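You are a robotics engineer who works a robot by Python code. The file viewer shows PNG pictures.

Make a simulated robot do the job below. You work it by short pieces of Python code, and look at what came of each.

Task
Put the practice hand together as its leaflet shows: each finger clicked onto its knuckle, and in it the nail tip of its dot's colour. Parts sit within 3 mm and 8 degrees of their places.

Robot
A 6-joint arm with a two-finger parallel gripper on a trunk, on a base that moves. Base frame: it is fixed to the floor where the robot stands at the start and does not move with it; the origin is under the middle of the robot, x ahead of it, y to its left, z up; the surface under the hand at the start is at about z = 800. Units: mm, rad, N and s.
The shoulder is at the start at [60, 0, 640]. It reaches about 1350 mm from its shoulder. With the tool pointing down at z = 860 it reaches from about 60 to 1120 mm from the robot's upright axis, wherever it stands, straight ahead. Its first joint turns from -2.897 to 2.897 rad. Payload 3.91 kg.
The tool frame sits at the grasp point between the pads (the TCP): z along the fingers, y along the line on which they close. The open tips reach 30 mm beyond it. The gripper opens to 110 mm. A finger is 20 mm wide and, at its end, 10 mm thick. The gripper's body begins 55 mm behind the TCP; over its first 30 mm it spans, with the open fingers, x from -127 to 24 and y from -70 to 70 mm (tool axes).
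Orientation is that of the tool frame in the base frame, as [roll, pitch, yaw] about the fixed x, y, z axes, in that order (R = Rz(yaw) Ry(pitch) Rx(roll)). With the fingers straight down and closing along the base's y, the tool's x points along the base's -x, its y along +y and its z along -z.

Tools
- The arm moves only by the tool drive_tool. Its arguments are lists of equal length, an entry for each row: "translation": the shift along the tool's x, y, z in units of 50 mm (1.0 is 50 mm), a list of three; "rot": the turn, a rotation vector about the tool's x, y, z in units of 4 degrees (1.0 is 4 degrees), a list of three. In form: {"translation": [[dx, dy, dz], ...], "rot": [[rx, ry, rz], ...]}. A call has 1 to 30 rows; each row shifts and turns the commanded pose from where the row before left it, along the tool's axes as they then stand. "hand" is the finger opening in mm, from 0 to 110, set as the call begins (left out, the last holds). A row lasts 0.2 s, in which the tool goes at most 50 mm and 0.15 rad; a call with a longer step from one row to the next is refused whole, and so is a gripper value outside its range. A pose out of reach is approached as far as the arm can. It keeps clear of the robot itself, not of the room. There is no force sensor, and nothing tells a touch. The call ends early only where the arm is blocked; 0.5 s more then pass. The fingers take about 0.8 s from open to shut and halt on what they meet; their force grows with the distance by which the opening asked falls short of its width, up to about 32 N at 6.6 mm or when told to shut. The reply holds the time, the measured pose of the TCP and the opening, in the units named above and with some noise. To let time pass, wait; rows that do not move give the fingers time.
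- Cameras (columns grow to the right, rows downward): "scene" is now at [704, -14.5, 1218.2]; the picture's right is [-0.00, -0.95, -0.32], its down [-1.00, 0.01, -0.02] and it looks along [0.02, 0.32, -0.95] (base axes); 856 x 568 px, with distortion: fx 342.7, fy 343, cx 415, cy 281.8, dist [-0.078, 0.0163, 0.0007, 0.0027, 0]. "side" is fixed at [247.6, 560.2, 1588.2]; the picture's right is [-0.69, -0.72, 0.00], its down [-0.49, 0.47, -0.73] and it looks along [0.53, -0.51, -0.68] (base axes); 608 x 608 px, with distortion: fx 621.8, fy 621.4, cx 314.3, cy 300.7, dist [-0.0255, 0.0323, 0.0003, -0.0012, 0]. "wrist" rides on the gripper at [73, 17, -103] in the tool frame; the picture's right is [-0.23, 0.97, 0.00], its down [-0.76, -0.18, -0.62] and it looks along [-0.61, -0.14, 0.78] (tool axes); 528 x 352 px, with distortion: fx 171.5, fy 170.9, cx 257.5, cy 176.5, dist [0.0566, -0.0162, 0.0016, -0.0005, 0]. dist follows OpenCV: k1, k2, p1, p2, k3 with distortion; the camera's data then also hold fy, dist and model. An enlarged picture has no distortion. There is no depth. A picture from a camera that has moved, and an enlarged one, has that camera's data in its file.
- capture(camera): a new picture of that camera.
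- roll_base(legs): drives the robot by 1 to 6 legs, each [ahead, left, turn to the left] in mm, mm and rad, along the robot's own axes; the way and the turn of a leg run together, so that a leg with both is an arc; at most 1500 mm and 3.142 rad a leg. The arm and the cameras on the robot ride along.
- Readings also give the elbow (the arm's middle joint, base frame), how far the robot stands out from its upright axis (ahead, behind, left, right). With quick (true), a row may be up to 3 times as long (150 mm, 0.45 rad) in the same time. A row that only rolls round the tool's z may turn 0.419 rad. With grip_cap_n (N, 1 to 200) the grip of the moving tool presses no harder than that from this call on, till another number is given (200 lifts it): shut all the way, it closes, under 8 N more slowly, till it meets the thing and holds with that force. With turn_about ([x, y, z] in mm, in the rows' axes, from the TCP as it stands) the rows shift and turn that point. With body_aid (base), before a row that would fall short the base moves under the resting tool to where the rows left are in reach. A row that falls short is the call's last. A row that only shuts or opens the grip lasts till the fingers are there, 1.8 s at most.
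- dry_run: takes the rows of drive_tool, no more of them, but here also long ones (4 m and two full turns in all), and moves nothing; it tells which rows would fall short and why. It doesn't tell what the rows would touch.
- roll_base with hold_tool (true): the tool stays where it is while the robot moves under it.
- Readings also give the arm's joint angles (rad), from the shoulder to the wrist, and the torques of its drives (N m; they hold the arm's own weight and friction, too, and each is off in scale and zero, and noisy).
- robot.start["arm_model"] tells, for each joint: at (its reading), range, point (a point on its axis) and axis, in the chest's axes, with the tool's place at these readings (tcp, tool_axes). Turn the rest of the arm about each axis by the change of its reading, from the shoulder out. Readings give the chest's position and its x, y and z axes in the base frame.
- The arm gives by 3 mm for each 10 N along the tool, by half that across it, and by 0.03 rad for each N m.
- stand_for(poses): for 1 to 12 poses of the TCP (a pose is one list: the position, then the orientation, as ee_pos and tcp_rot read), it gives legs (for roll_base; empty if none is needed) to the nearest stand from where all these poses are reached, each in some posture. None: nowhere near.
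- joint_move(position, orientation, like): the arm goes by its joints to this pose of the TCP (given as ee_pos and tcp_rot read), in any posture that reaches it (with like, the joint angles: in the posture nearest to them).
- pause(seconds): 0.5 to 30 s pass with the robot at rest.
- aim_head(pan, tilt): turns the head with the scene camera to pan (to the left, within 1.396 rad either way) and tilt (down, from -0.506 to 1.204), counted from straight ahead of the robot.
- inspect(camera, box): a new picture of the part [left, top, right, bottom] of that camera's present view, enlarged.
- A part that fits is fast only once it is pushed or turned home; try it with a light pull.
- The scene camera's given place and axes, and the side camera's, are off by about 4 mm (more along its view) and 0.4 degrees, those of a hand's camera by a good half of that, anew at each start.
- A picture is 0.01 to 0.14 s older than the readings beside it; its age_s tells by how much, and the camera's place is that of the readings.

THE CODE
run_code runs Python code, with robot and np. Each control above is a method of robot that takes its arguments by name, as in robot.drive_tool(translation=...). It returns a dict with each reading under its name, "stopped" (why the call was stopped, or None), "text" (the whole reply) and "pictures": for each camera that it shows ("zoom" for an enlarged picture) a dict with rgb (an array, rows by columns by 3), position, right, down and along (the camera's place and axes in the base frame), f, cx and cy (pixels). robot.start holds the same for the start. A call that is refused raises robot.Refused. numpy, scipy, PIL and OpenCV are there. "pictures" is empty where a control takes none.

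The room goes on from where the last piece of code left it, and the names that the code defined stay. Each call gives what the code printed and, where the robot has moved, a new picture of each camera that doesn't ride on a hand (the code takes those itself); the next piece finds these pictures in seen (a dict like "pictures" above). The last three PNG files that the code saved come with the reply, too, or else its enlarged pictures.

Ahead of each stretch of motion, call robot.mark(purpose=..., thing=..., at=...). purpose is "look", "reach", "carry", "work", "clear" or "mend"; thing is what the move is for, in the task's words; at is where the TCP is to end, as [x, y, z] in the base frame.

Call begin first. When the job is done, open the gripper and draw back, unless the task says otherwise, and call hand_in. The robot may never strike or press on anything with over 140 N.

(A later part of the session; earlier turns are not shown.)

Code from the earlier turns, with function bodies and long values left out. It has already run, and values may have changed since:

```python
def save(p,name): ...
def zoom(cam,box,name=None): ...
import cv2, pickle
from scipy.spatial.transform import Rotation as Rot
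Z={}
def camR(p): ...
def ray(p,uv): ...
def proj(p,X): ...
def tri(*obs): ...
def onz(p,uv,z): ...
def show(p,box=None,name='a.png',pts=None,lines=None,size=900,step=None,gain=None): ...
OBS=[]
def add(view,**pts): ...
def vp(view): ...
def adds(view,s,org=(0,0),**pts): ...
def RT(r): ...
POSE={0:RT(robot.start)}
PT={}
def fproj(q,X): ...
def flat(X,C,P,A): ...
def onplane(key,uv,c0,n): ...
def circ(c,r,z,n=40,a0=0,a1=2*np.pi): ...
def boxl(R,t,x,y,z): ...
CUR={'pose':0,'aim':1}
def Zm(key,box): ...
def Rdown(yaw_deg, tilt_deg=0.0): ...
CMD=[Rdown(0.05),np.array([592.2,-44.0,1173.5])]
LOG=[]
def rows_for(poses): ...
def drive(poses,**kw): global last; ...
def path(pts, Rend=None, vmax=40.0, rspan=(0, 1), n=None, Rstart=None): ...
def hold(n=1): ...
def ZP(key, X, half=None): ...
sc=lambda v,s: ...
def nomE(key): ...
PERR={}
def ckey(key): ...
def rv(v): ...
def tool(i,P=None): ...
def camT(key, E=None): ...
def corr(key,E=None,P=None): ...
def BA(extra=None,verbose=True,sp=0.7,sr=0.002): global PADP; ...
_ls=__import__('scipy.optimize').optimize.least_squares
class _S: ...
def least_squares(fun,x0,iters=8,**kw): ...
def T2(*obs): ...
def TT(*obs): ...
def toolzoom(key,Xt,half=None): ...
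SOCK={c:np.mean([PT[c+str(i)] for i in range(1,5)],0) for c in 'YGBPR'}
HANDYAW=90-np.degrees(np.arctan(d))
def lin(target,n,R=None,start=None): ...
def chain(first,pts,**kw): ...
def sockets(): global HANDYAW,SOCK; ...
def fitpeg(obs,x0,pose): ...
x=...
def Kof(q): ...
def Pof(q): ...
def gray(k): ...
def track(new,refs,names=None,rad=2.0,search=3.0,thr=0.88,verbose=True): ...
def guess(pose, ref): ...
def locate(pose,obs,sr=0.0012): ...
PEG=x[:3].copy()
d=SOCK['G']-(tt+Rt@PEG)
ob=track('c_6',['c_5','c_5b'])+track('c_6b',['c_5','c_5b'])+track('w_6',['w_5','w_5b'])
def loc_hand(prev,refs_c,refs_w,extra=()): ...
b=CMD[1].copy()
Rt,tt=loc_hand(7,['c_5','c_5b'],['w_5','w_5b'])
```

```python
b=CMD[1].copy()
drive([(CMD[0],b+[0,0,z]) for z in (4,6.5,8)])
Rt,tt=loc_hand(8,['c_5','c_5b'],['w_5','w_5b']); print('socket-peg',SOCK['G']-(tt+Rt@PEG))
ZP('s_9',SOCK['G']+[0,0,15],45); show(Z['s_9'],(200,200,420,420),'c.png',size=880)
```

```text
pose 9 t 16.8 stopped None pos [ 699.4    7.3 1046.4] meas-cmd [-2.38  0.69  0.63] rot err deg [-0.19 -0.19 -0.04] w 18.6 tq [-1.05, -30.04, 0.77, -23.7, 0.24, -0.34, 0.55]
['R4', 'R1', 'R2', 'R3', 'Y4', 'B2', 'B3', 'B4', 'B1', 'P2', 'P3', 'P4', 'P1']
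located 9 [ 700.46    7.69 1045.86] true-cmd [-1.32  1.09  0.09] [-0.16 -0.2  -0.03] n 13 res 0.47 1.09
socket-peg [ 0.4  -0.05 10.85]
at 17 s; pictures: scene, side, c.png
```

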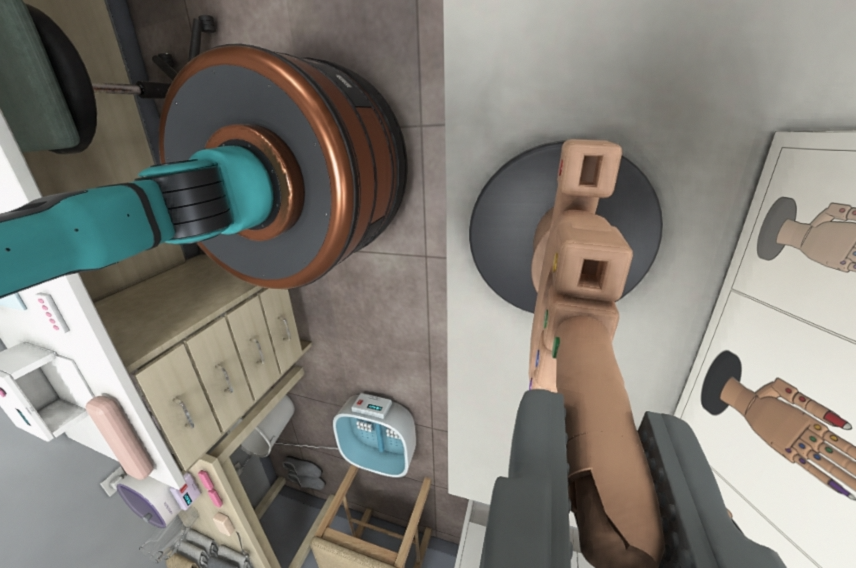

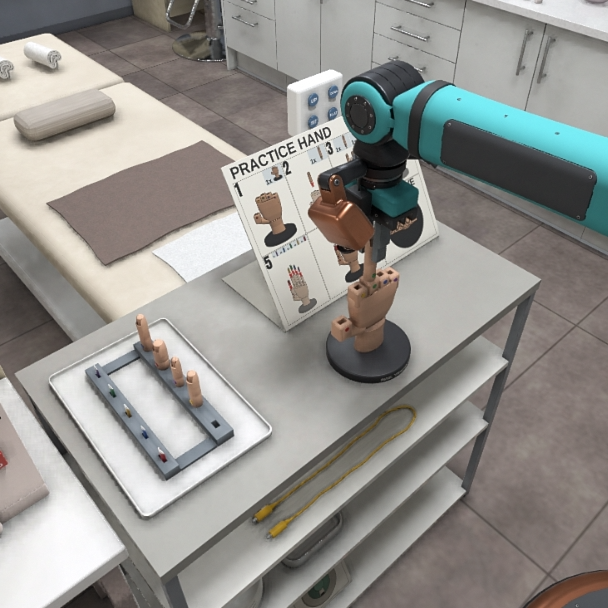

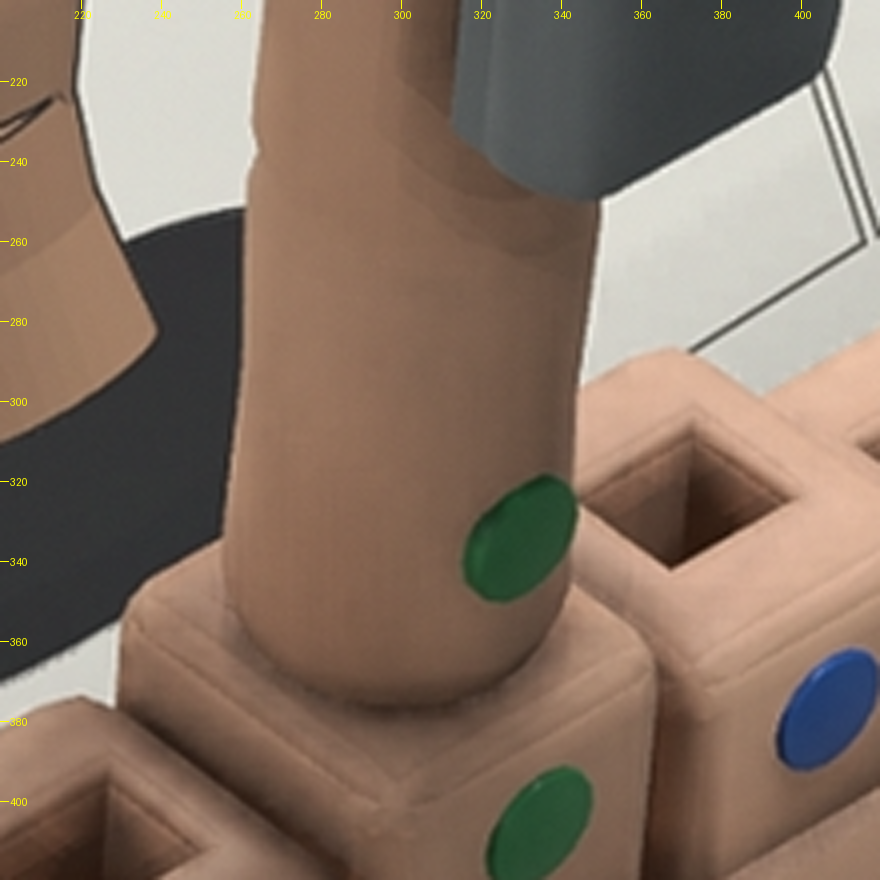

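```python
robot.mark(purpose='clear',thing='middle finger (green dot)',at=[701,8,1090])
drive(hold(1),hand=45)
G0=(PT['fgAo']+PT['fgBo'])/2; ur=(PT['K5']-PT['K2']+PT['K7']-PT['K3']); ur[2]=0; ur/=np.linalg.norm(ur); vr=np.array([-ur[1],ur[0],0]); RACKYAW=np.degrees(np.arctan2(ur[1],ur[0]))
print(G0,RACKYAW)
FTOP={}
for k,s,dz in zip('gyprb',(0,50,100,150,200),(0,-7.4,-19.0,-24.0,-4.2)): FTOP[k]=G0+ur*s+[0,0,dz]
print(FTOP)
def reach_path(up_to,ctrl,above,final,Rend,nup=None,ndown=None,vmax=44,rspan=(0.02,0.95)):
    # straight up, an arc, straight down: one call
    b=CMD[1].copy(); h=up_to-b[2]
    n=nup or max(2,int(np.ceil(h/18)))
    up=[(CMD[0],b+[0,0,h*(i/n)**1.4]) for i in range(1,n+1)]
    keep=[CMD[0].copy(),CMD[1].copy()]; CMD[0],CMD[1]=up[-1]
    try: mid=path2(ctrl+[above],Rend,vmax,rspan)
    finally: CMD[0],CMD[1]=keep
    above=np.array(above,float); final=np.array(final,float); L=np.linalg.norm(final-above)
    m=ndown or max(2,int(np.ceil(L/16)))
    dn=[(Rend,above+(final-above)*(1-(1-i/m)**1.5)) for i in range(1,m+1)] if L>0.1 else []
    return up+mid+dn
def path2(pts,Rend,vmax,rspan):
    from math import comb
    P=np.array([CMD[1]]+[np.array(q,float) for q in pts]); k=len(P)-1
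    u=np.linspace(0,1,600); C=sum(comb(k,i)*(u**i*(1-u)**(k-i))[:,None]*P[i] for i in range(k+1))
    s=np.r_[0,np.cumsum(np.linalg.norm(np.diff(C,axis=0),axis=1))]; Ltot=s[-1]
    w=Rot.from_matrix(CMD[0].T@Rend).as_rotvec()
    for n in range(2,31):
        out=[]
        for i in range(1,n+1):
            x=i/n; e=0.3*(0.5-0.5*np.cos(np.pi*x))+0.7*x
            g=np.clip((x-rspan[0])/(rspan[1]-rspan[0]),0,1)
            out.append((CMD[0]@rv(w*g),np.array([np.interp(e*Ltot,s,C[:,j]) for j in range(3)])))
        T,Q=rows_for(out)
        if np.linalg.norm(T,axis=1).max()*50<=vmax and np.linalg.norm(Q,axis=1).max()*np.radians(4)<=0.145: return out
    raise Exception('too long')
def dry(ps):
    T,Q=rows_for(ps); txt=robot.dry_run(translation=T,rot=Q)['text']; print(len(ps),txt); assert 'every row is in reach' in txt
fin=FTOP['b']+[0,0,-4]-[0.2,0.6,2.2]
ps=reach_path(1092,[CMD[1]*[1,1,0]+[0,10,1150],fin*[1,1,0]+[-10,0,1100]],fin+[0,0,52],fin,Rdown(RACKYAW))
print(np.array([p[1] for p in ps]).round(0)); dry(ps)
robot.mark(purpose='reach',thing='ring finger (blue dot)',at=fin.round().tolist())
drive(ps)
i=CUR['pose']
toolzoom('c_%d'%i,[0,0,0],90); toolzoom('w_%d'%i,[0,0,10],44)
show(Z['c_%d'%i],None,'a.png',size=1284,pts=[proj(camT('c_%d'%i),[0,0,-4])]); show(Z['w_%d'%i],None,'b.png',size=1056,pts=[proj(camT('w_%d'%i),[0,0,-4])])
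```

```text
pose 10 t 17.3 stopped None pos [ 700.4    7.1 1047.9] meas-cmd [-1.38  0.49  2.13] rot err deg [-0.19 -0.19 -0.04] w 45.5 tq [0.32, -28.56, 1.05, -21.27, 0.08, -0.04, 0.48]
[744.32 283.85 900.65] -3.284767906993793
{'g': array([744.32, 283.85, 900.65]), 'y': array([794.24, 280.98, 893.25]), 'p': array([844.16, 278.12, 881.65]), 'r': array([894.08, 275.25, 876.65]), 'b': array([943.99, 272.39, 896.45])}
[[ 702.    7. 1056.]
 [ 702.    7. 1072.]
 [ 702.    7. 1092.]
 [ 713.   23. 1110.]
 [ 734.   47. 1115.]
 [ 758.   75. 1115.]
 [ 784.  104. 1110.]
 [ 811.  135. 1101.]
 [ 839.  165. 1088.]
 [ 866.  194. 1072.]
 [ 891.  221. 1051.]
 [ 913.  243. 1027.]
 [ 929.  260.  999.]
 [ 940.  269.  970.]
 [ 944.  272.  942.]
 [ 944.  272.  924.]
 [ 944.  272.  909.]
 [ 944.  272.  897.]
 [ 944.  272.  890.]]
19 every row is in reach
pose 11 t 22.3 stopped None pos [943.6 271.9 892.1] meas-cmd [-0.19  0.11  1.85] rot err deg [-0.31  0.19  0.16] w 45.5 tq [1.47, -56.46, 1.41, -20.74, -0.07, -0.3, 0.46]
at 22 s; pictures: scene, side, a.png, b.png
```

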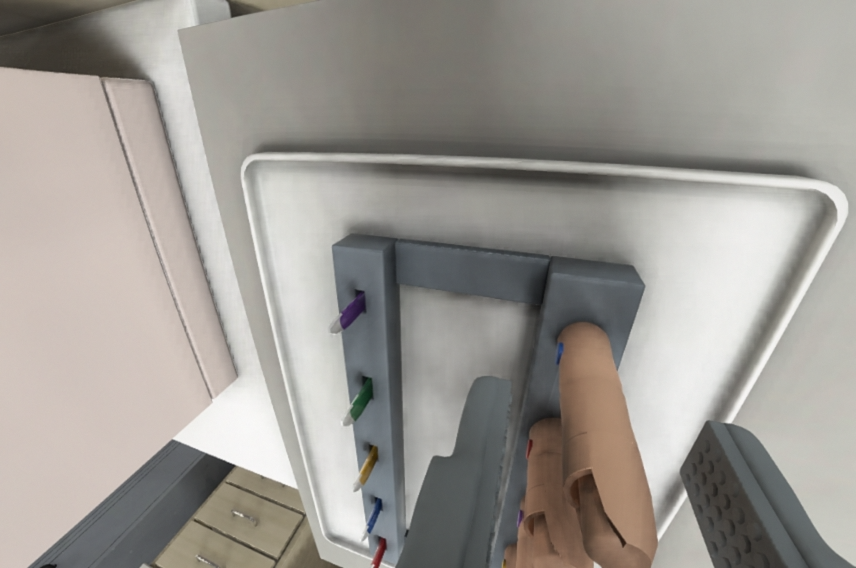

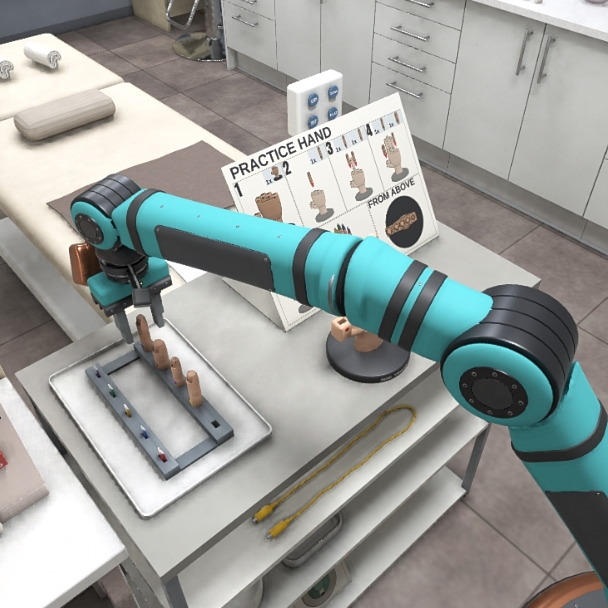

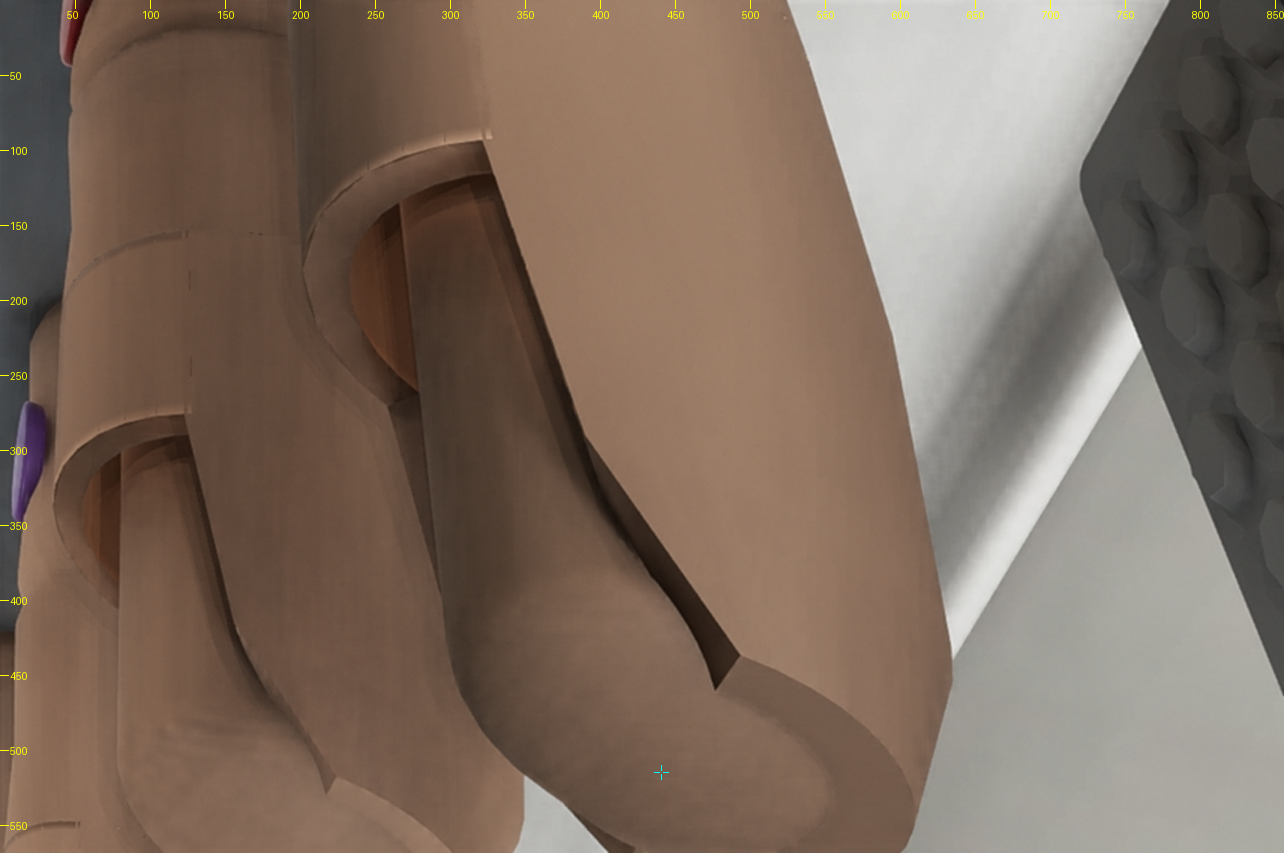

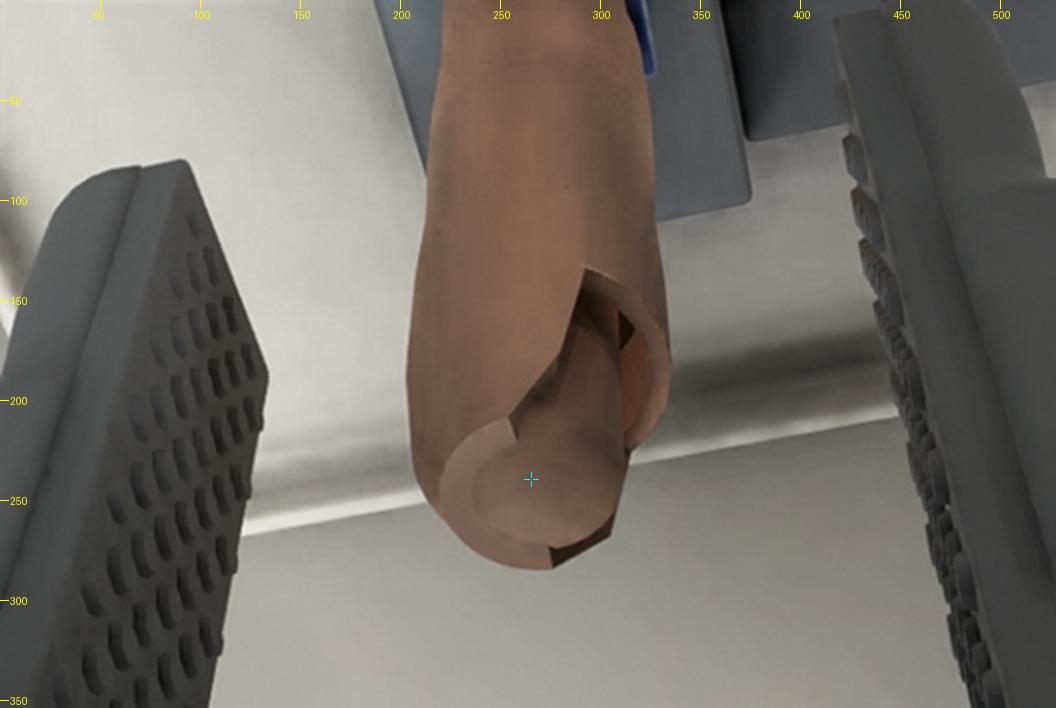

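```python
def ontz(key,uv,z):
    o,d=ray(camT(key),uv); return o+d*(z-o[2])/d[2]
def finger_top(i,Ac,Aw,Bw):
    A,e=TT(('c_%d'%i,sc(Ac,1.5)),('w_%d'%i,sc(Aw,2))); B=ontz('w_%d'%i,sc(Bw,2),A[2])
    print('A',A,e,'B',B,'centre',(A+B)/2,'width',np.linalg.norm(A-B),'yaw',np.degrees(np.arctan2(*(B-A)[[1,0]]))); return (A+B)/2
top_b=finger_top(11,(741,655),(553,568),(509,416))
Zm('c_11a',[300,230,480,350]); Zm('c_11b',[520,230,680,340]); Zm('w_11a',[285,60,385,170])
show(Z['c_11a'],None,'a.png',size=1284); show(Z['c_11b'],None,'b.png',size=1284); show(Z['w_11a'],None,'c.png',size=1056)
```

```text
A [-6.9  -0.25 -4.25] [0.03, 0.03] B [ 5.02 -0.14 -4.25] centre [-0.94 -0.2  -4.25] width 11.918847855539449 yaw 0.5417652514428353
at 22 s; pictures: a.png, b.png, c.png
```

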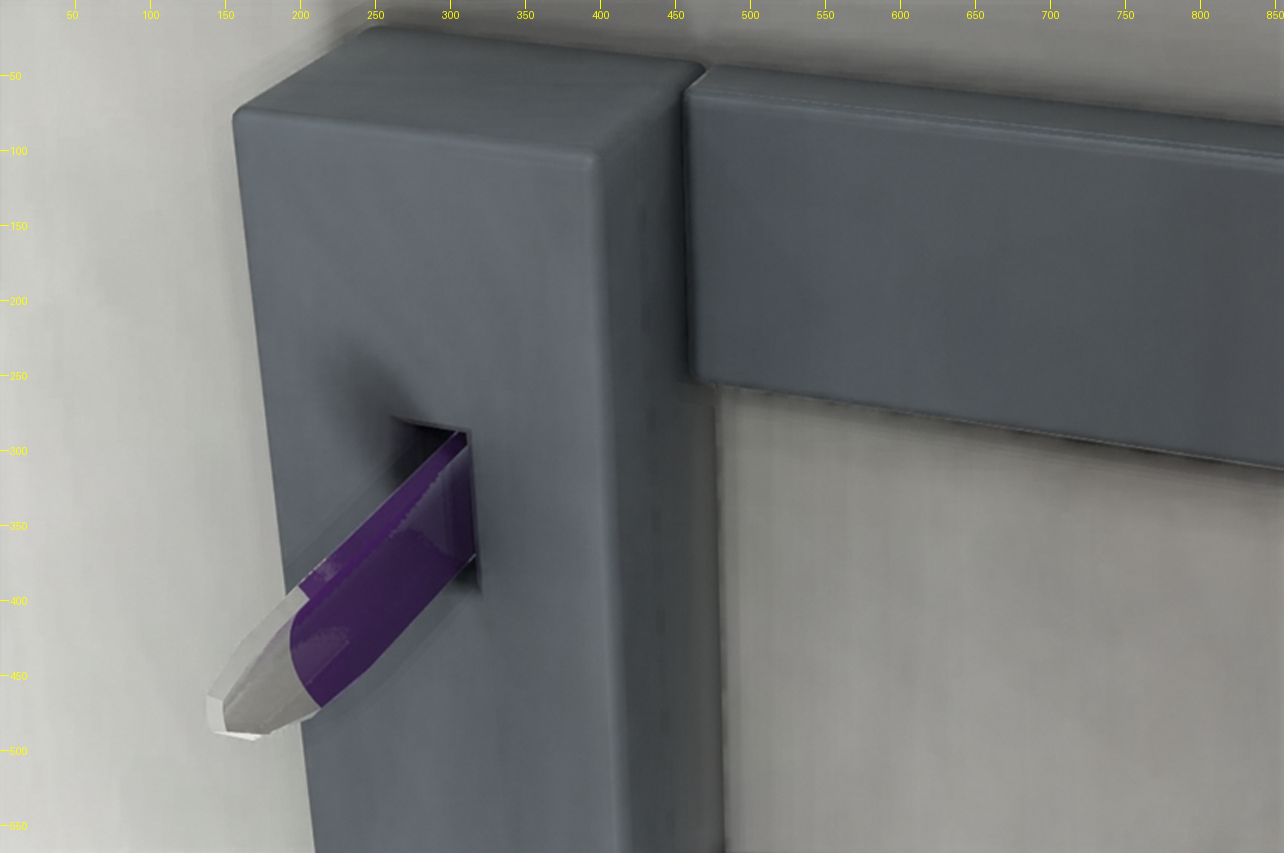

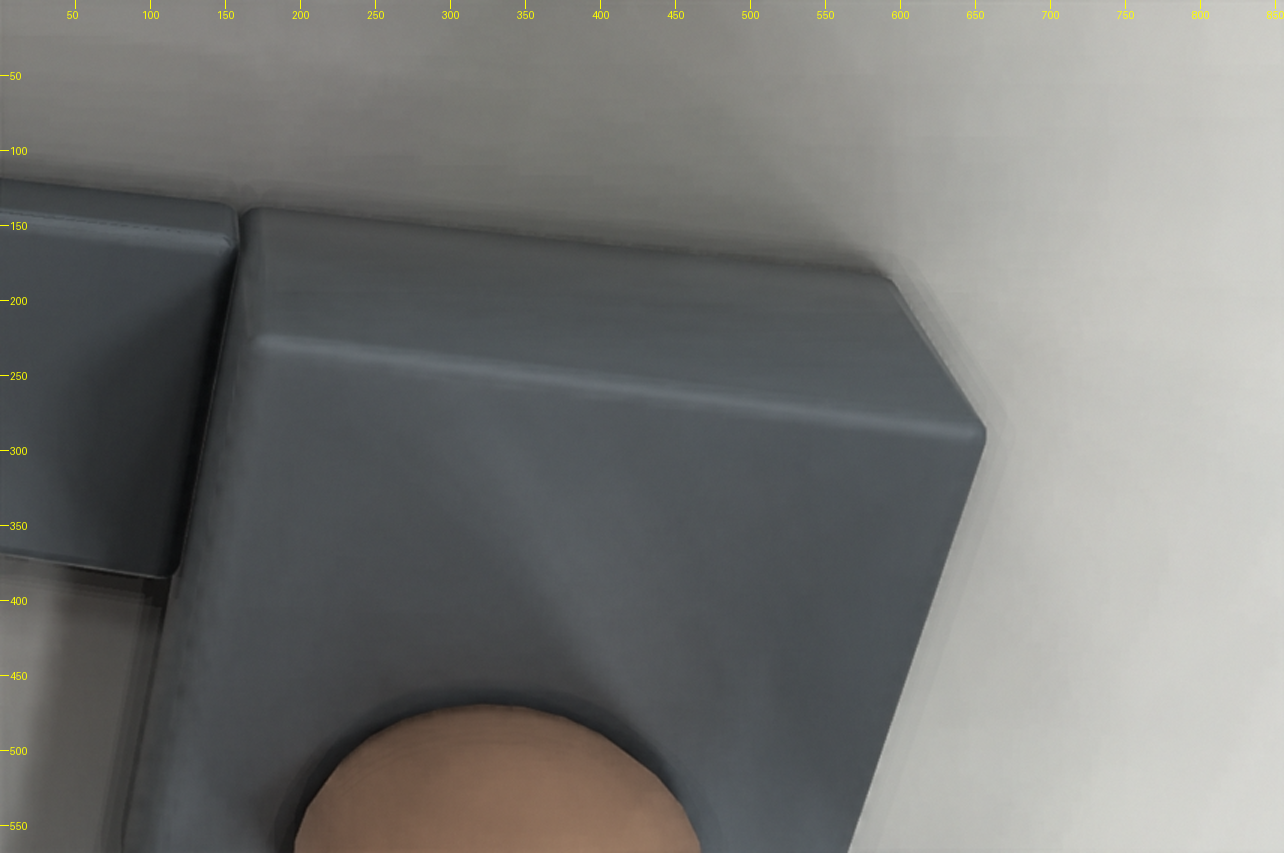

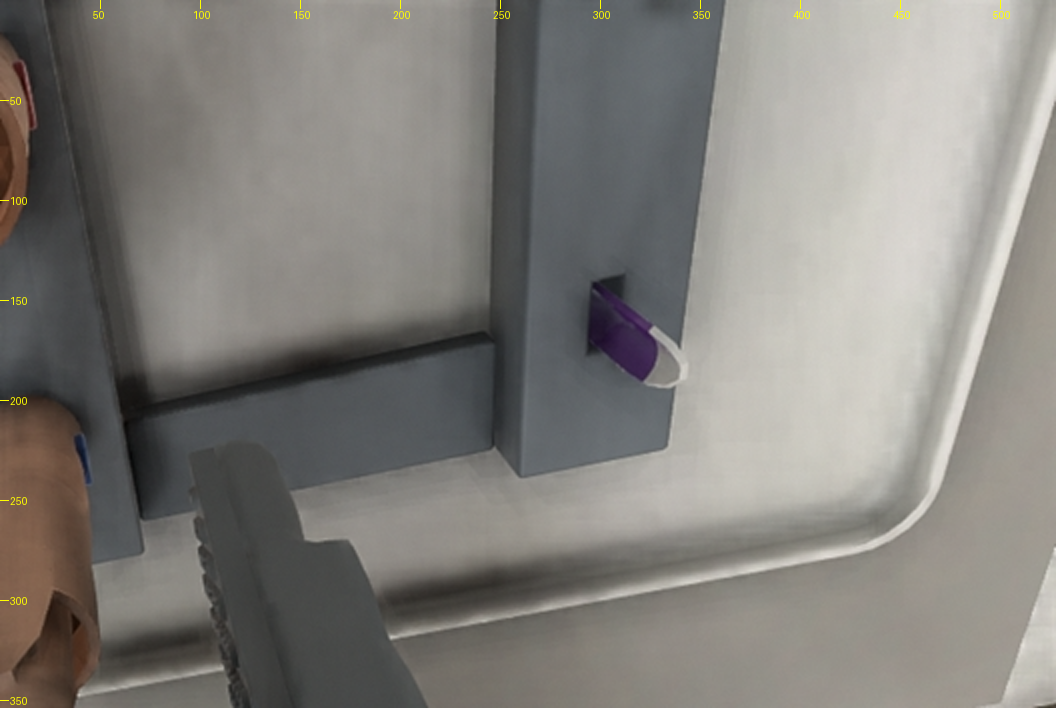

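```python
adds('c_11a',1.5,K8=(236,112),K7=(595,158),Sp1=(393,419),Sp2=(470,431),Sp3=(481,592))
adds('c_11b',1.5,K5=(256,340),K6=(984,434))
adds('w_11a',2,K5=(143,553),K7=(522,476),K8=(667,446),Sp3=(592,282),Sp4=(625,274),Sp2=(586,357))
drive(hold(1),hand=0)
RH=Rdown(HANDYAW)
OFFH=np.array([-0.5,0.5,2.45])
pegT=np.array([-0.9,0.5,81.5])
fin=SOCK['B']+[0,0,6]-RH@pegT-OFFH; print(fin)
ps=reach_path(CMD[1][2]+28,[CMD[1]*[1,1,0]+[-10,0,1130],fin*[1,1,0]+[0,0,1235]],fin+[0,-2,92],fin,RH,nup=3,ndown=6)
print(np.array([p[1] for p in ps]).round(0)); dry(ps)
robot.mark(purpose='carry',thing='ring finger (blue dot)',at=(fin+[0,0,-14]).round().tolist())
drive(ps)
i=CUR['pose']; PERR[i]=np.r_[CMD[1]+OFFH-POSE[i][1],0,0,0]
toolzoom('c_%d'%i,[0,0,82]); toolzoom('w_%d'%i,[8,0,82]); ZP('s_%d'%i,SOCK['B']+[0,0,15],45)
show(Z['c_%d'%i],None,'a.png',size=1284); show(Z['w_%d'%i],None,'b.png',size=1056); show(Z['s_%d'%i],(200,200,420,420),'c.png',size=880)
```

```text
pose 12 t 23.1 stopped None pos [942.8 270.6 892.5] meas-cmd [-0.99 -1.19  2.25] rot err deg [-0.25  0.19 -0.19] w 16.4 tq [-0.02, -55.8, 1.27, -21.81, -0.08, -0.23, 0.53]
[ 699.63  -16.2  1051.95]
[[ 944.  272.  896.]
 [ 944.  272.  906.]
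 [ 944.  272.  918.]
 [ 941.  270.  946.]
 [ 935.  264.  977.]
 [ 925.  253. 1009.]
 [ 910.  237. 1040.]
 [ 892.  216. 1070.]
 [ 871.  191. 1097.]
 [ 847.  163. 1121.]
 [ 823.  133. 1141.]
 [ 798.  103. 1157.]
 [ 773.   73. 1169.]
 [ 749.   43. 1176.]
 [ 727.   16. 1176.]
 [ 708.   -8. 1167.]
 [ 700.  -18. 1144.]
 [ 700.  -18. 1122.]
 [ 700.  -17. 1102.]
 [ 700.  -17. 1084.]
 [ 700.  -17. 1070.]
 [ 700.  -16. 1058.]
 [ 700.  -16. 1052.]]
23 every row is in reach
pose 13 t 28.9 stopped None pos [ 699.6  -16.6 1054.9] meas-cmd [-0.03 -0.4   2.95] rot err deg [-0.24 -0.13 -0.19] w 16.4 tq [-0.52, -28.32, 0.16, -20.49, 0.02, -0.19, 0.54]
at 29 s; pictures: scene, side, a.png, b.png, c.png
```

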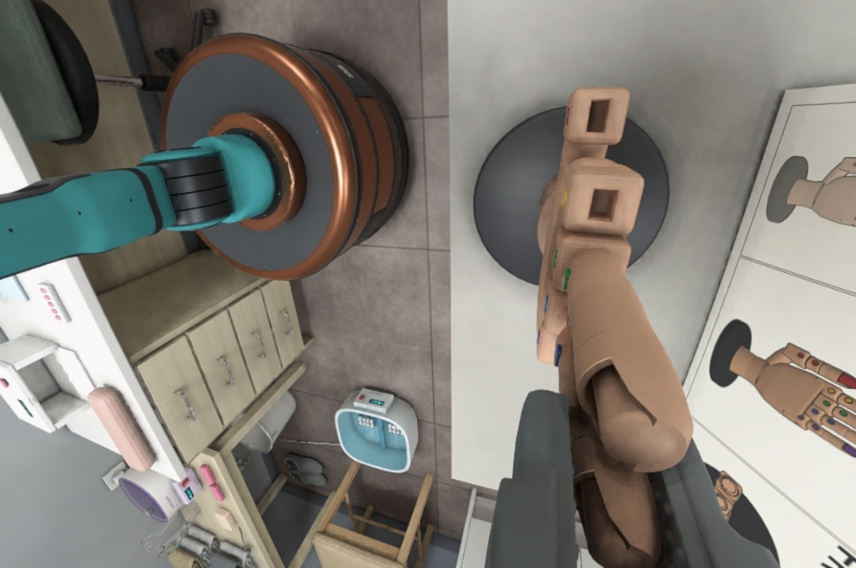

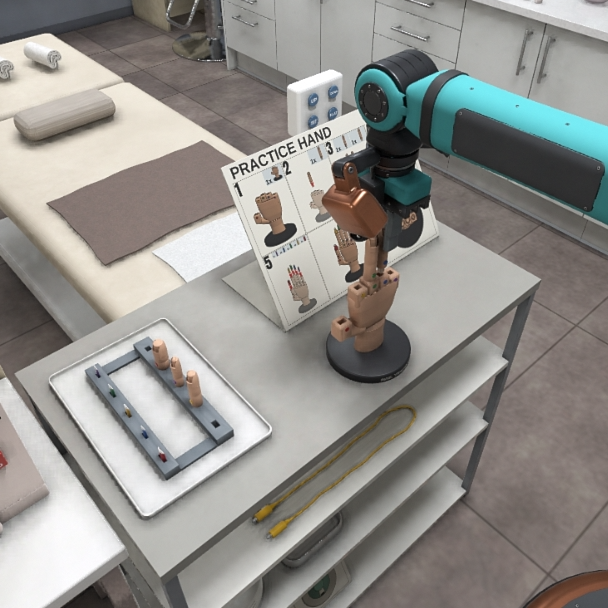

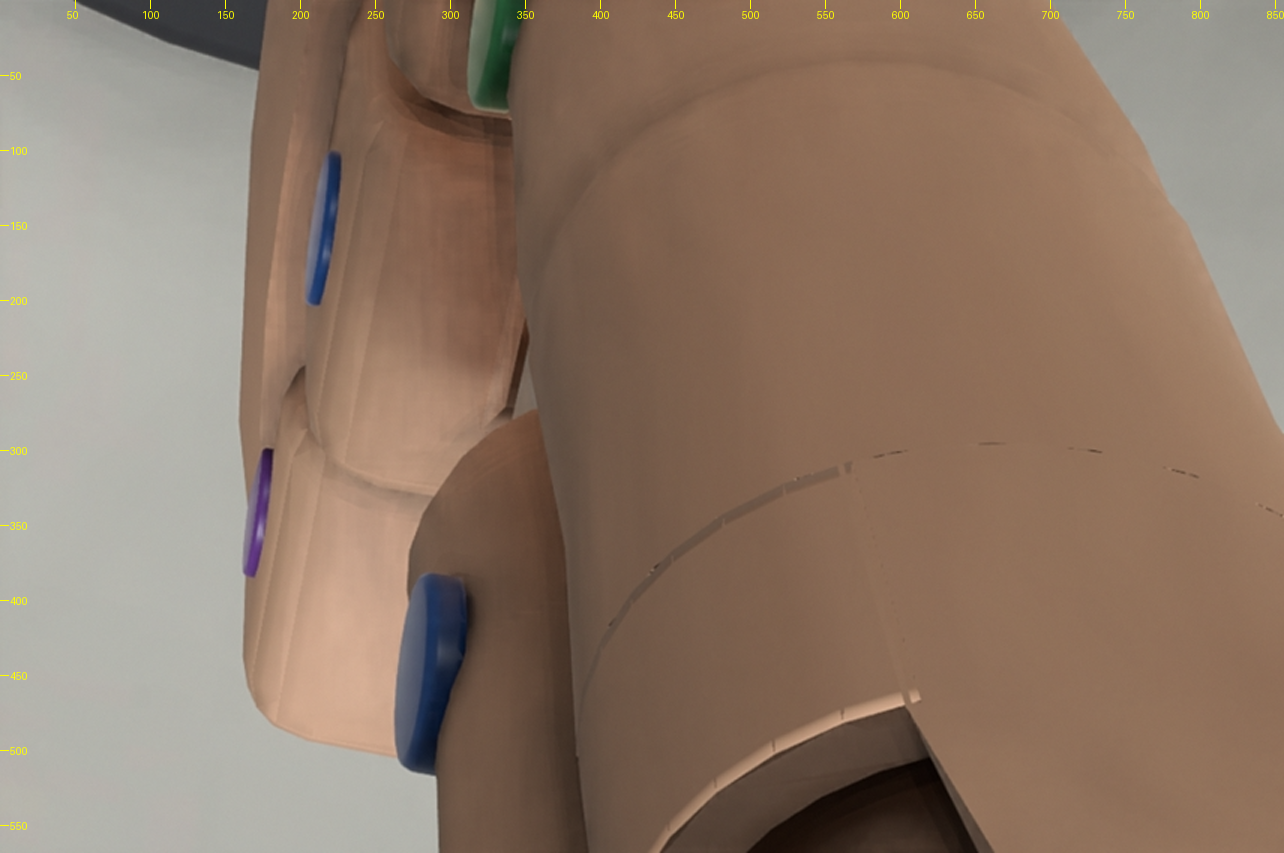

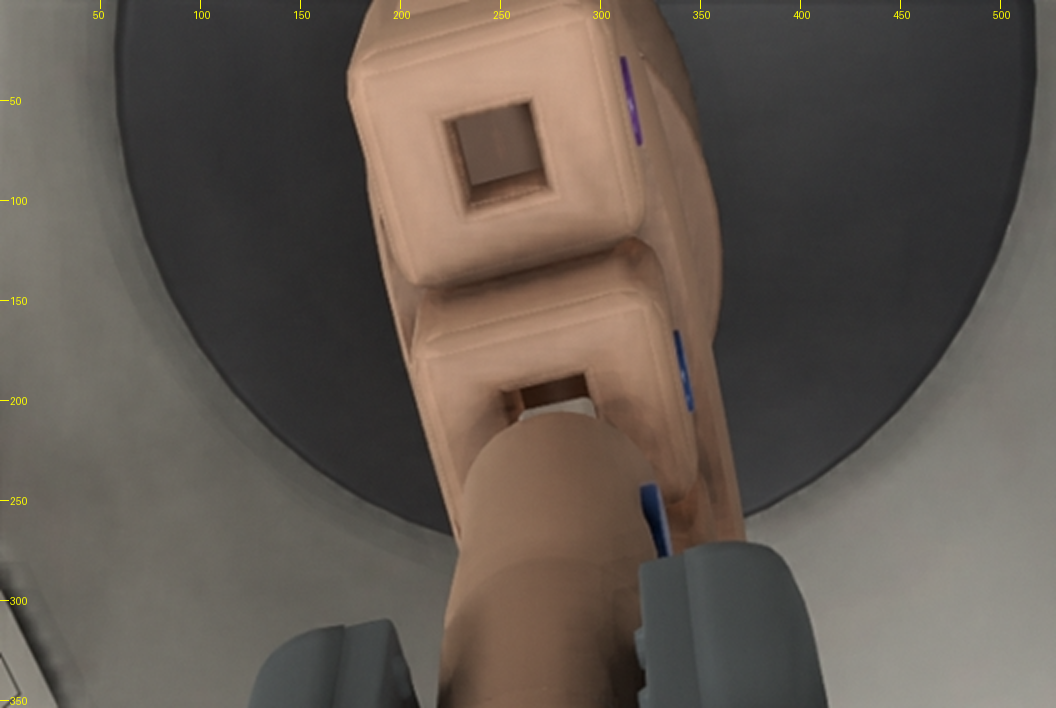

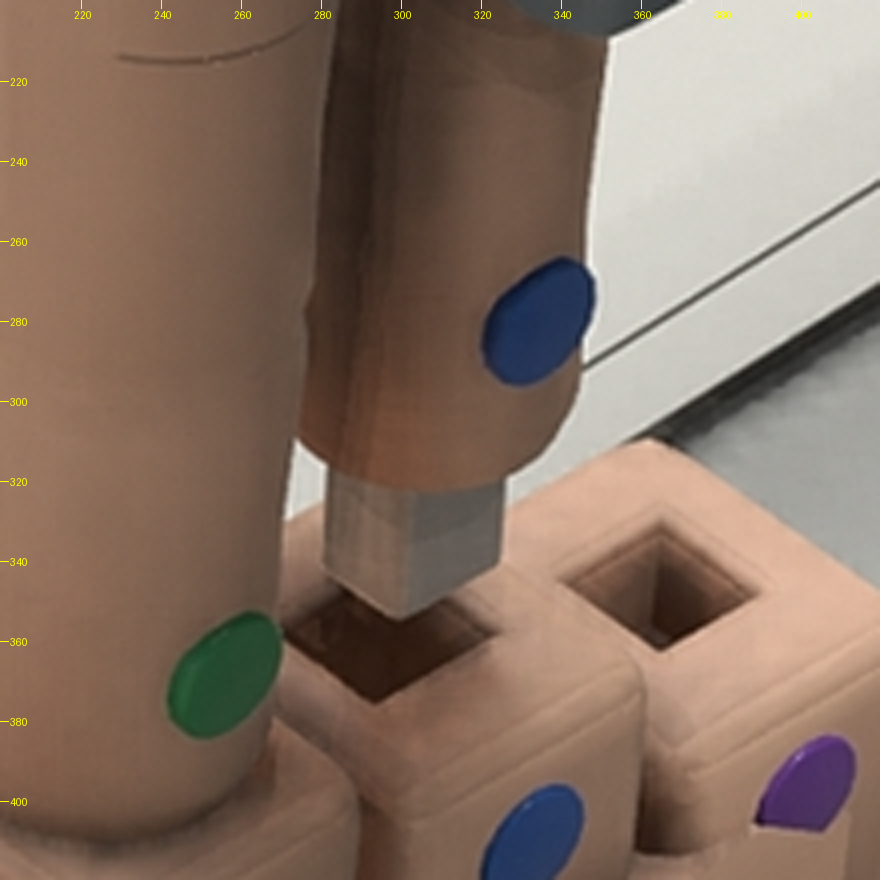

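```python
def loc_hand2(refs_c=('c_5','c_5b'),refs_w=('w_5','w_5b'),names=None):
    i=CUR['pose']; ob=[]
    for rep in range(2):
        if rep==0:
            ZP('c_%da'%i,(SOCK['R']+SOCK['Y'])/2,100); ZP('w_%da'%i,(SOCK['P']+SOCK['B'])/2); ZP('c_%dl'%i,(PT['L1']+PT['L2'])/2,110)
        ob=track('c_%da'%i,refs_c,names,verbose=False)+track('w_%da'%i,refs_w,names,verbose=False)+track('c_%dl'%i,['c_5c'],rad=6,search=5,verbose=False)
        if rep==1: print([o[0] for o in ob])
        R,t=locate(i,ob)
    return R,t,ob
Rt,tt,ob=loc_hand2()
so=lambda v:((v[0]+.5)/4-.5+200,(v[1]+.5)/4-.5+200)
x,res=fitpeg([('w_13',1,-1,sc((517,413),2)),('w_13',1,1,sc((592,396),2)),('s_13',-1,-1,so((324,577))),('s_13',-1,1,so((398,622))),('s_13',1,1,so((500,564)))],np.array([0,0,82,4.,3.3,0]),13)
print(x,np.degrees(x[5]),res); PEG=x[:3].copy(); print('socket-peg',SOCK['B']-(tt+Rt@PEG))
```

```text
located 13 [ 699.01  -15.82 1053.29] true-cmd [-0.61  0.38  1.34] [-0.21  0.01 -0.21] n 13 res 0.64 7.28
['R4', 'R1', 'R2', 'R3', 'Y4', 'Y1', 'B2', 'B3', 'P2', 'P3', 'P4', 'P1']
located 13 [ 698.95  -15.84 1053.3 ] true-cmd [-0.68  0.36  1.35] [-0.2  -0.04 -0.18] n 12 res 0.73 7.32
[-0.99  1.42 81.2   3.99  3.28 -0.02] -1.3495762101983297 [ 1.63  0.04 -1.39 -0.26 -1.3  -2.02  0.78  1.14  0.18  0.65 -0.47]
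socket-peg [ 1.04  0.26 -5.2 ]
at 29 s; pictures: 135_zoom.png, 136_zoom.png, 137_zoom.png
```

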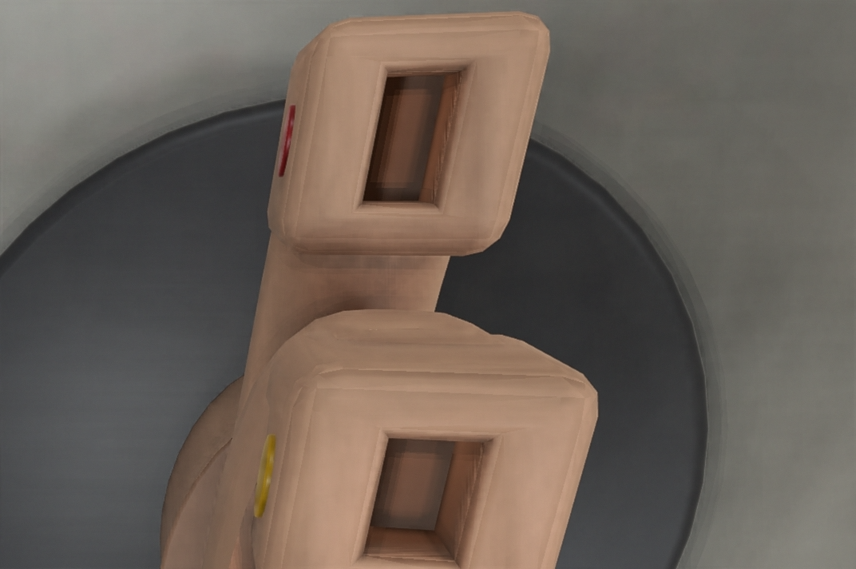

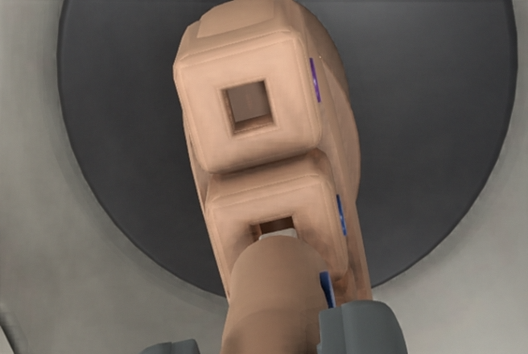

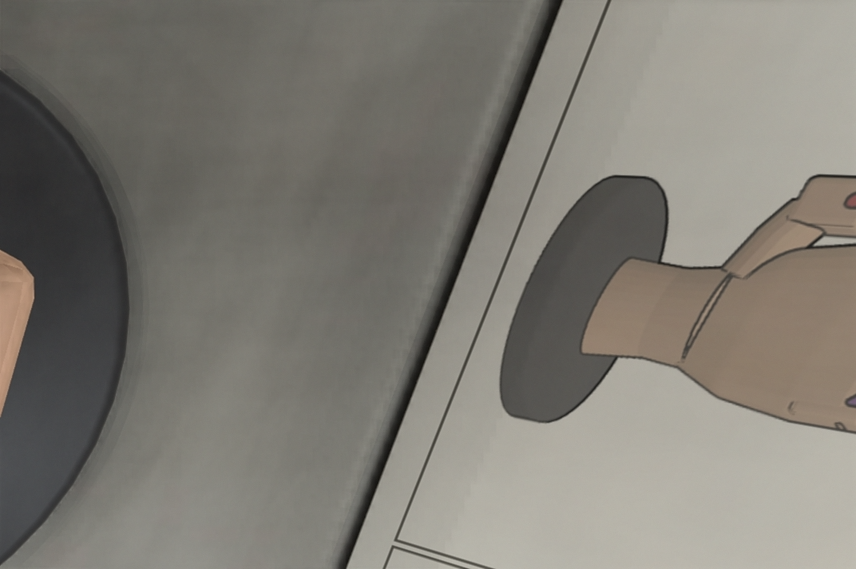

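```python
b=CMD[1].copy()
drive([(CMD[0],b+[1.0*a,.25*a,z]) for a,z in((.7,-2),(1,-4))])
guess(14,13); Rt,tt,ob=loc_hand2(names=['R','Y','P']); print('socket-peg',SOCK['B']-(tt+Rt@PEG))
i=CUR['pose'];ZP('s_%d'%i,SOCK['B']+[0,0,15],45)
show(Z['w_%da'%i],(180,150,380,300),'b.png',size=800); show(Z['s_%d'%i],(200,200,420,420),'c.png',size=880)
```

```text
pose 14 t 29.7 stopped None pos [ 700.9  -15.6 1049.4] meas-cmd [0.27 0.35 1.45] rot err deg [-0.24 -0.13 -0.19] w 16.4 tq [-0.26, -28.08, 0.66, -21.06, 0.19, -0.2, 0.37]
located 14 [ 700.32  -14.78 1049.81] true-cmd [-0.3   1.17  1.87] [-0.19 -0.02 -0.18] n 10 res 0.6 3.78
['R4', 'R1', 'R2', 'R3', 'Y4', 'Y1', 'P2', 'P3', 'P4', 'P1']
located 14 [ 700.32  -14.78 1049.81] true-cmd [-0.3   1.17  1.86] [-0.19 -0.02 -0.18] n 10 res 0.61 3.79
socket-peg [-0.31 -0.81 -1.71]
at 30 s; pictures: scene, side, b.png, c.png
```

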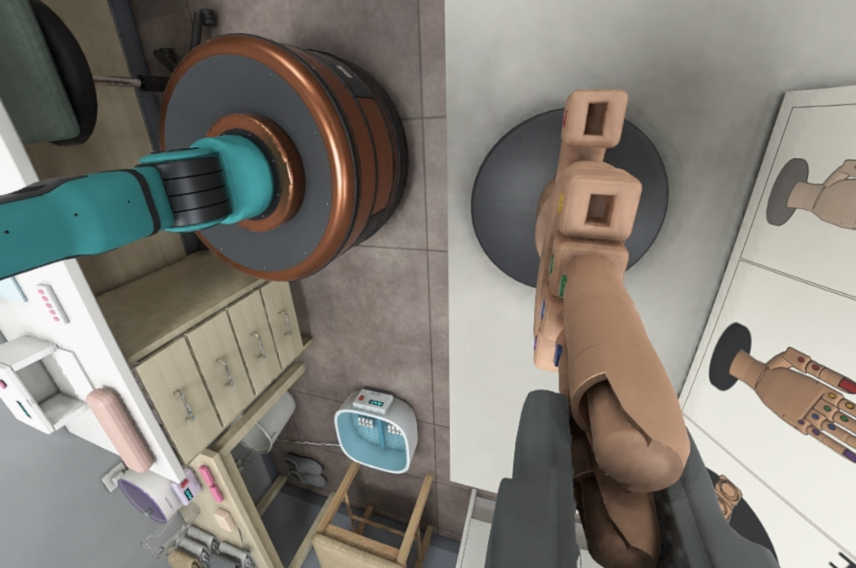

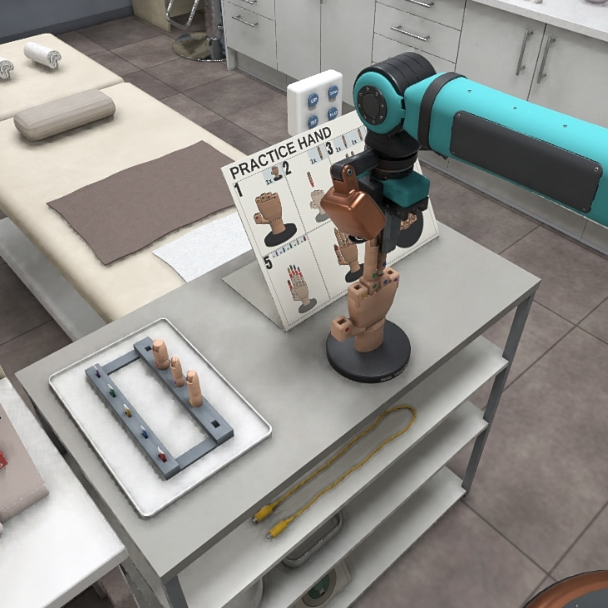

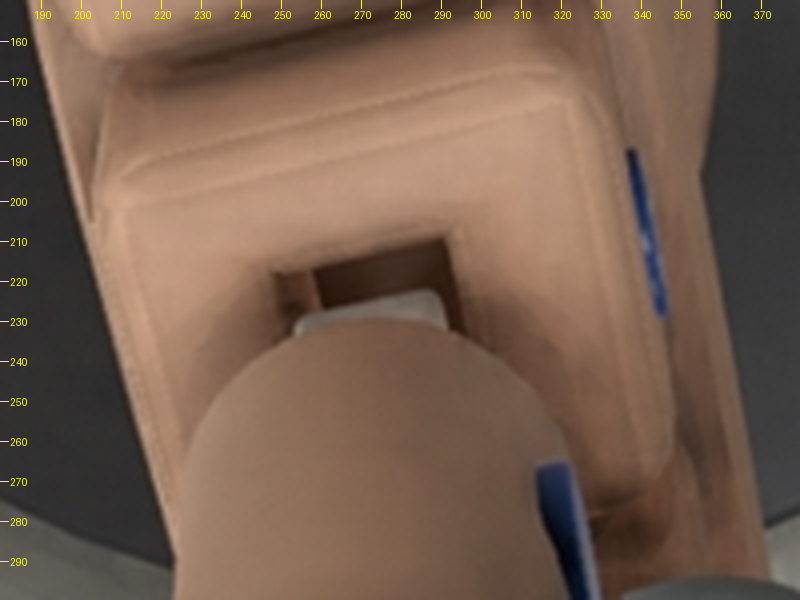

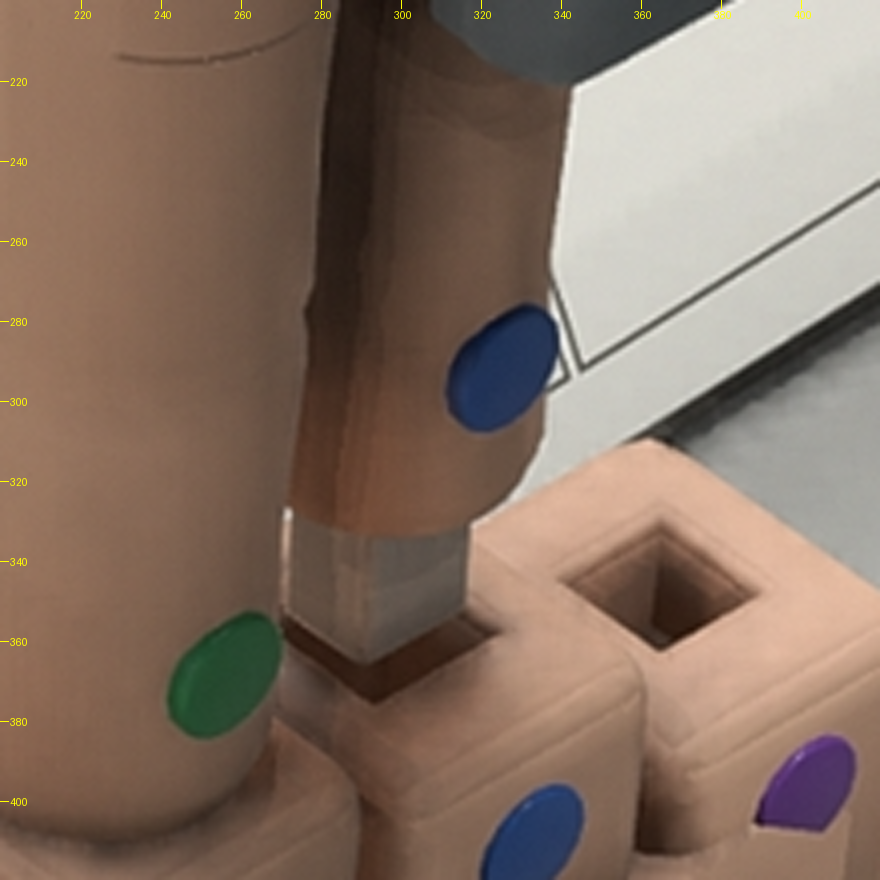

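```python
robot.mark(purpose='work',thing='ring finger (blue dot)',at=[700,-15.5,1038])
b=CMD[1].copy()
drive([(CMD[0],b+[-.2,-.45,z]) for z in (-0.6,-2.2,-5,-8,-11,-14,-16.5,-18)])
guess(15,14); PERR[15][2]+=5.5
Rt,tt,ob=loc_hand2(names=['R','Y','P']); print('socket-peg',SOCK['B']-(tt+Rt@PEG))
i=CUR['pose'];ZP('s_%d'%i,SOCK['B']+[0,0,15],45)
show(Z['s_%d'%i],(200,200,420,420),'c.png',size=880)
```

```text
pose 15 t 31.5 stopped None pos [ 699.3  -15.6 1035.9] meas-cmd [-1.13  0.8   5.95] rot err deg [-0.26 -0.42 -0.24] w 16.4 tq [-0.4, -20.91, 0.55, -14.47, 0.2, -0.07, 0.56]
located 15 [ 699.13  -15.53 1036.86] true-cmd [-1.3   0.87  6.91] [-0.19 -0.31 -0.2 ] n 10 res 0.7 4.71
['R4', 'R1', 'R2', 'R3', 'Y4', 'Y1', 'P2', 'P3', 'P4', 'P1']
located 15 [ 699.13  -15.53 1036.86] true-cmd [-1.3   0.87  6.91] [-0.19 -0.31 -0.2 ] n 10 res 0.7 4.66
socket-peg [ 0.47 -0.07 11.25]
at 32 s; pictures: scene, side, c.png
```

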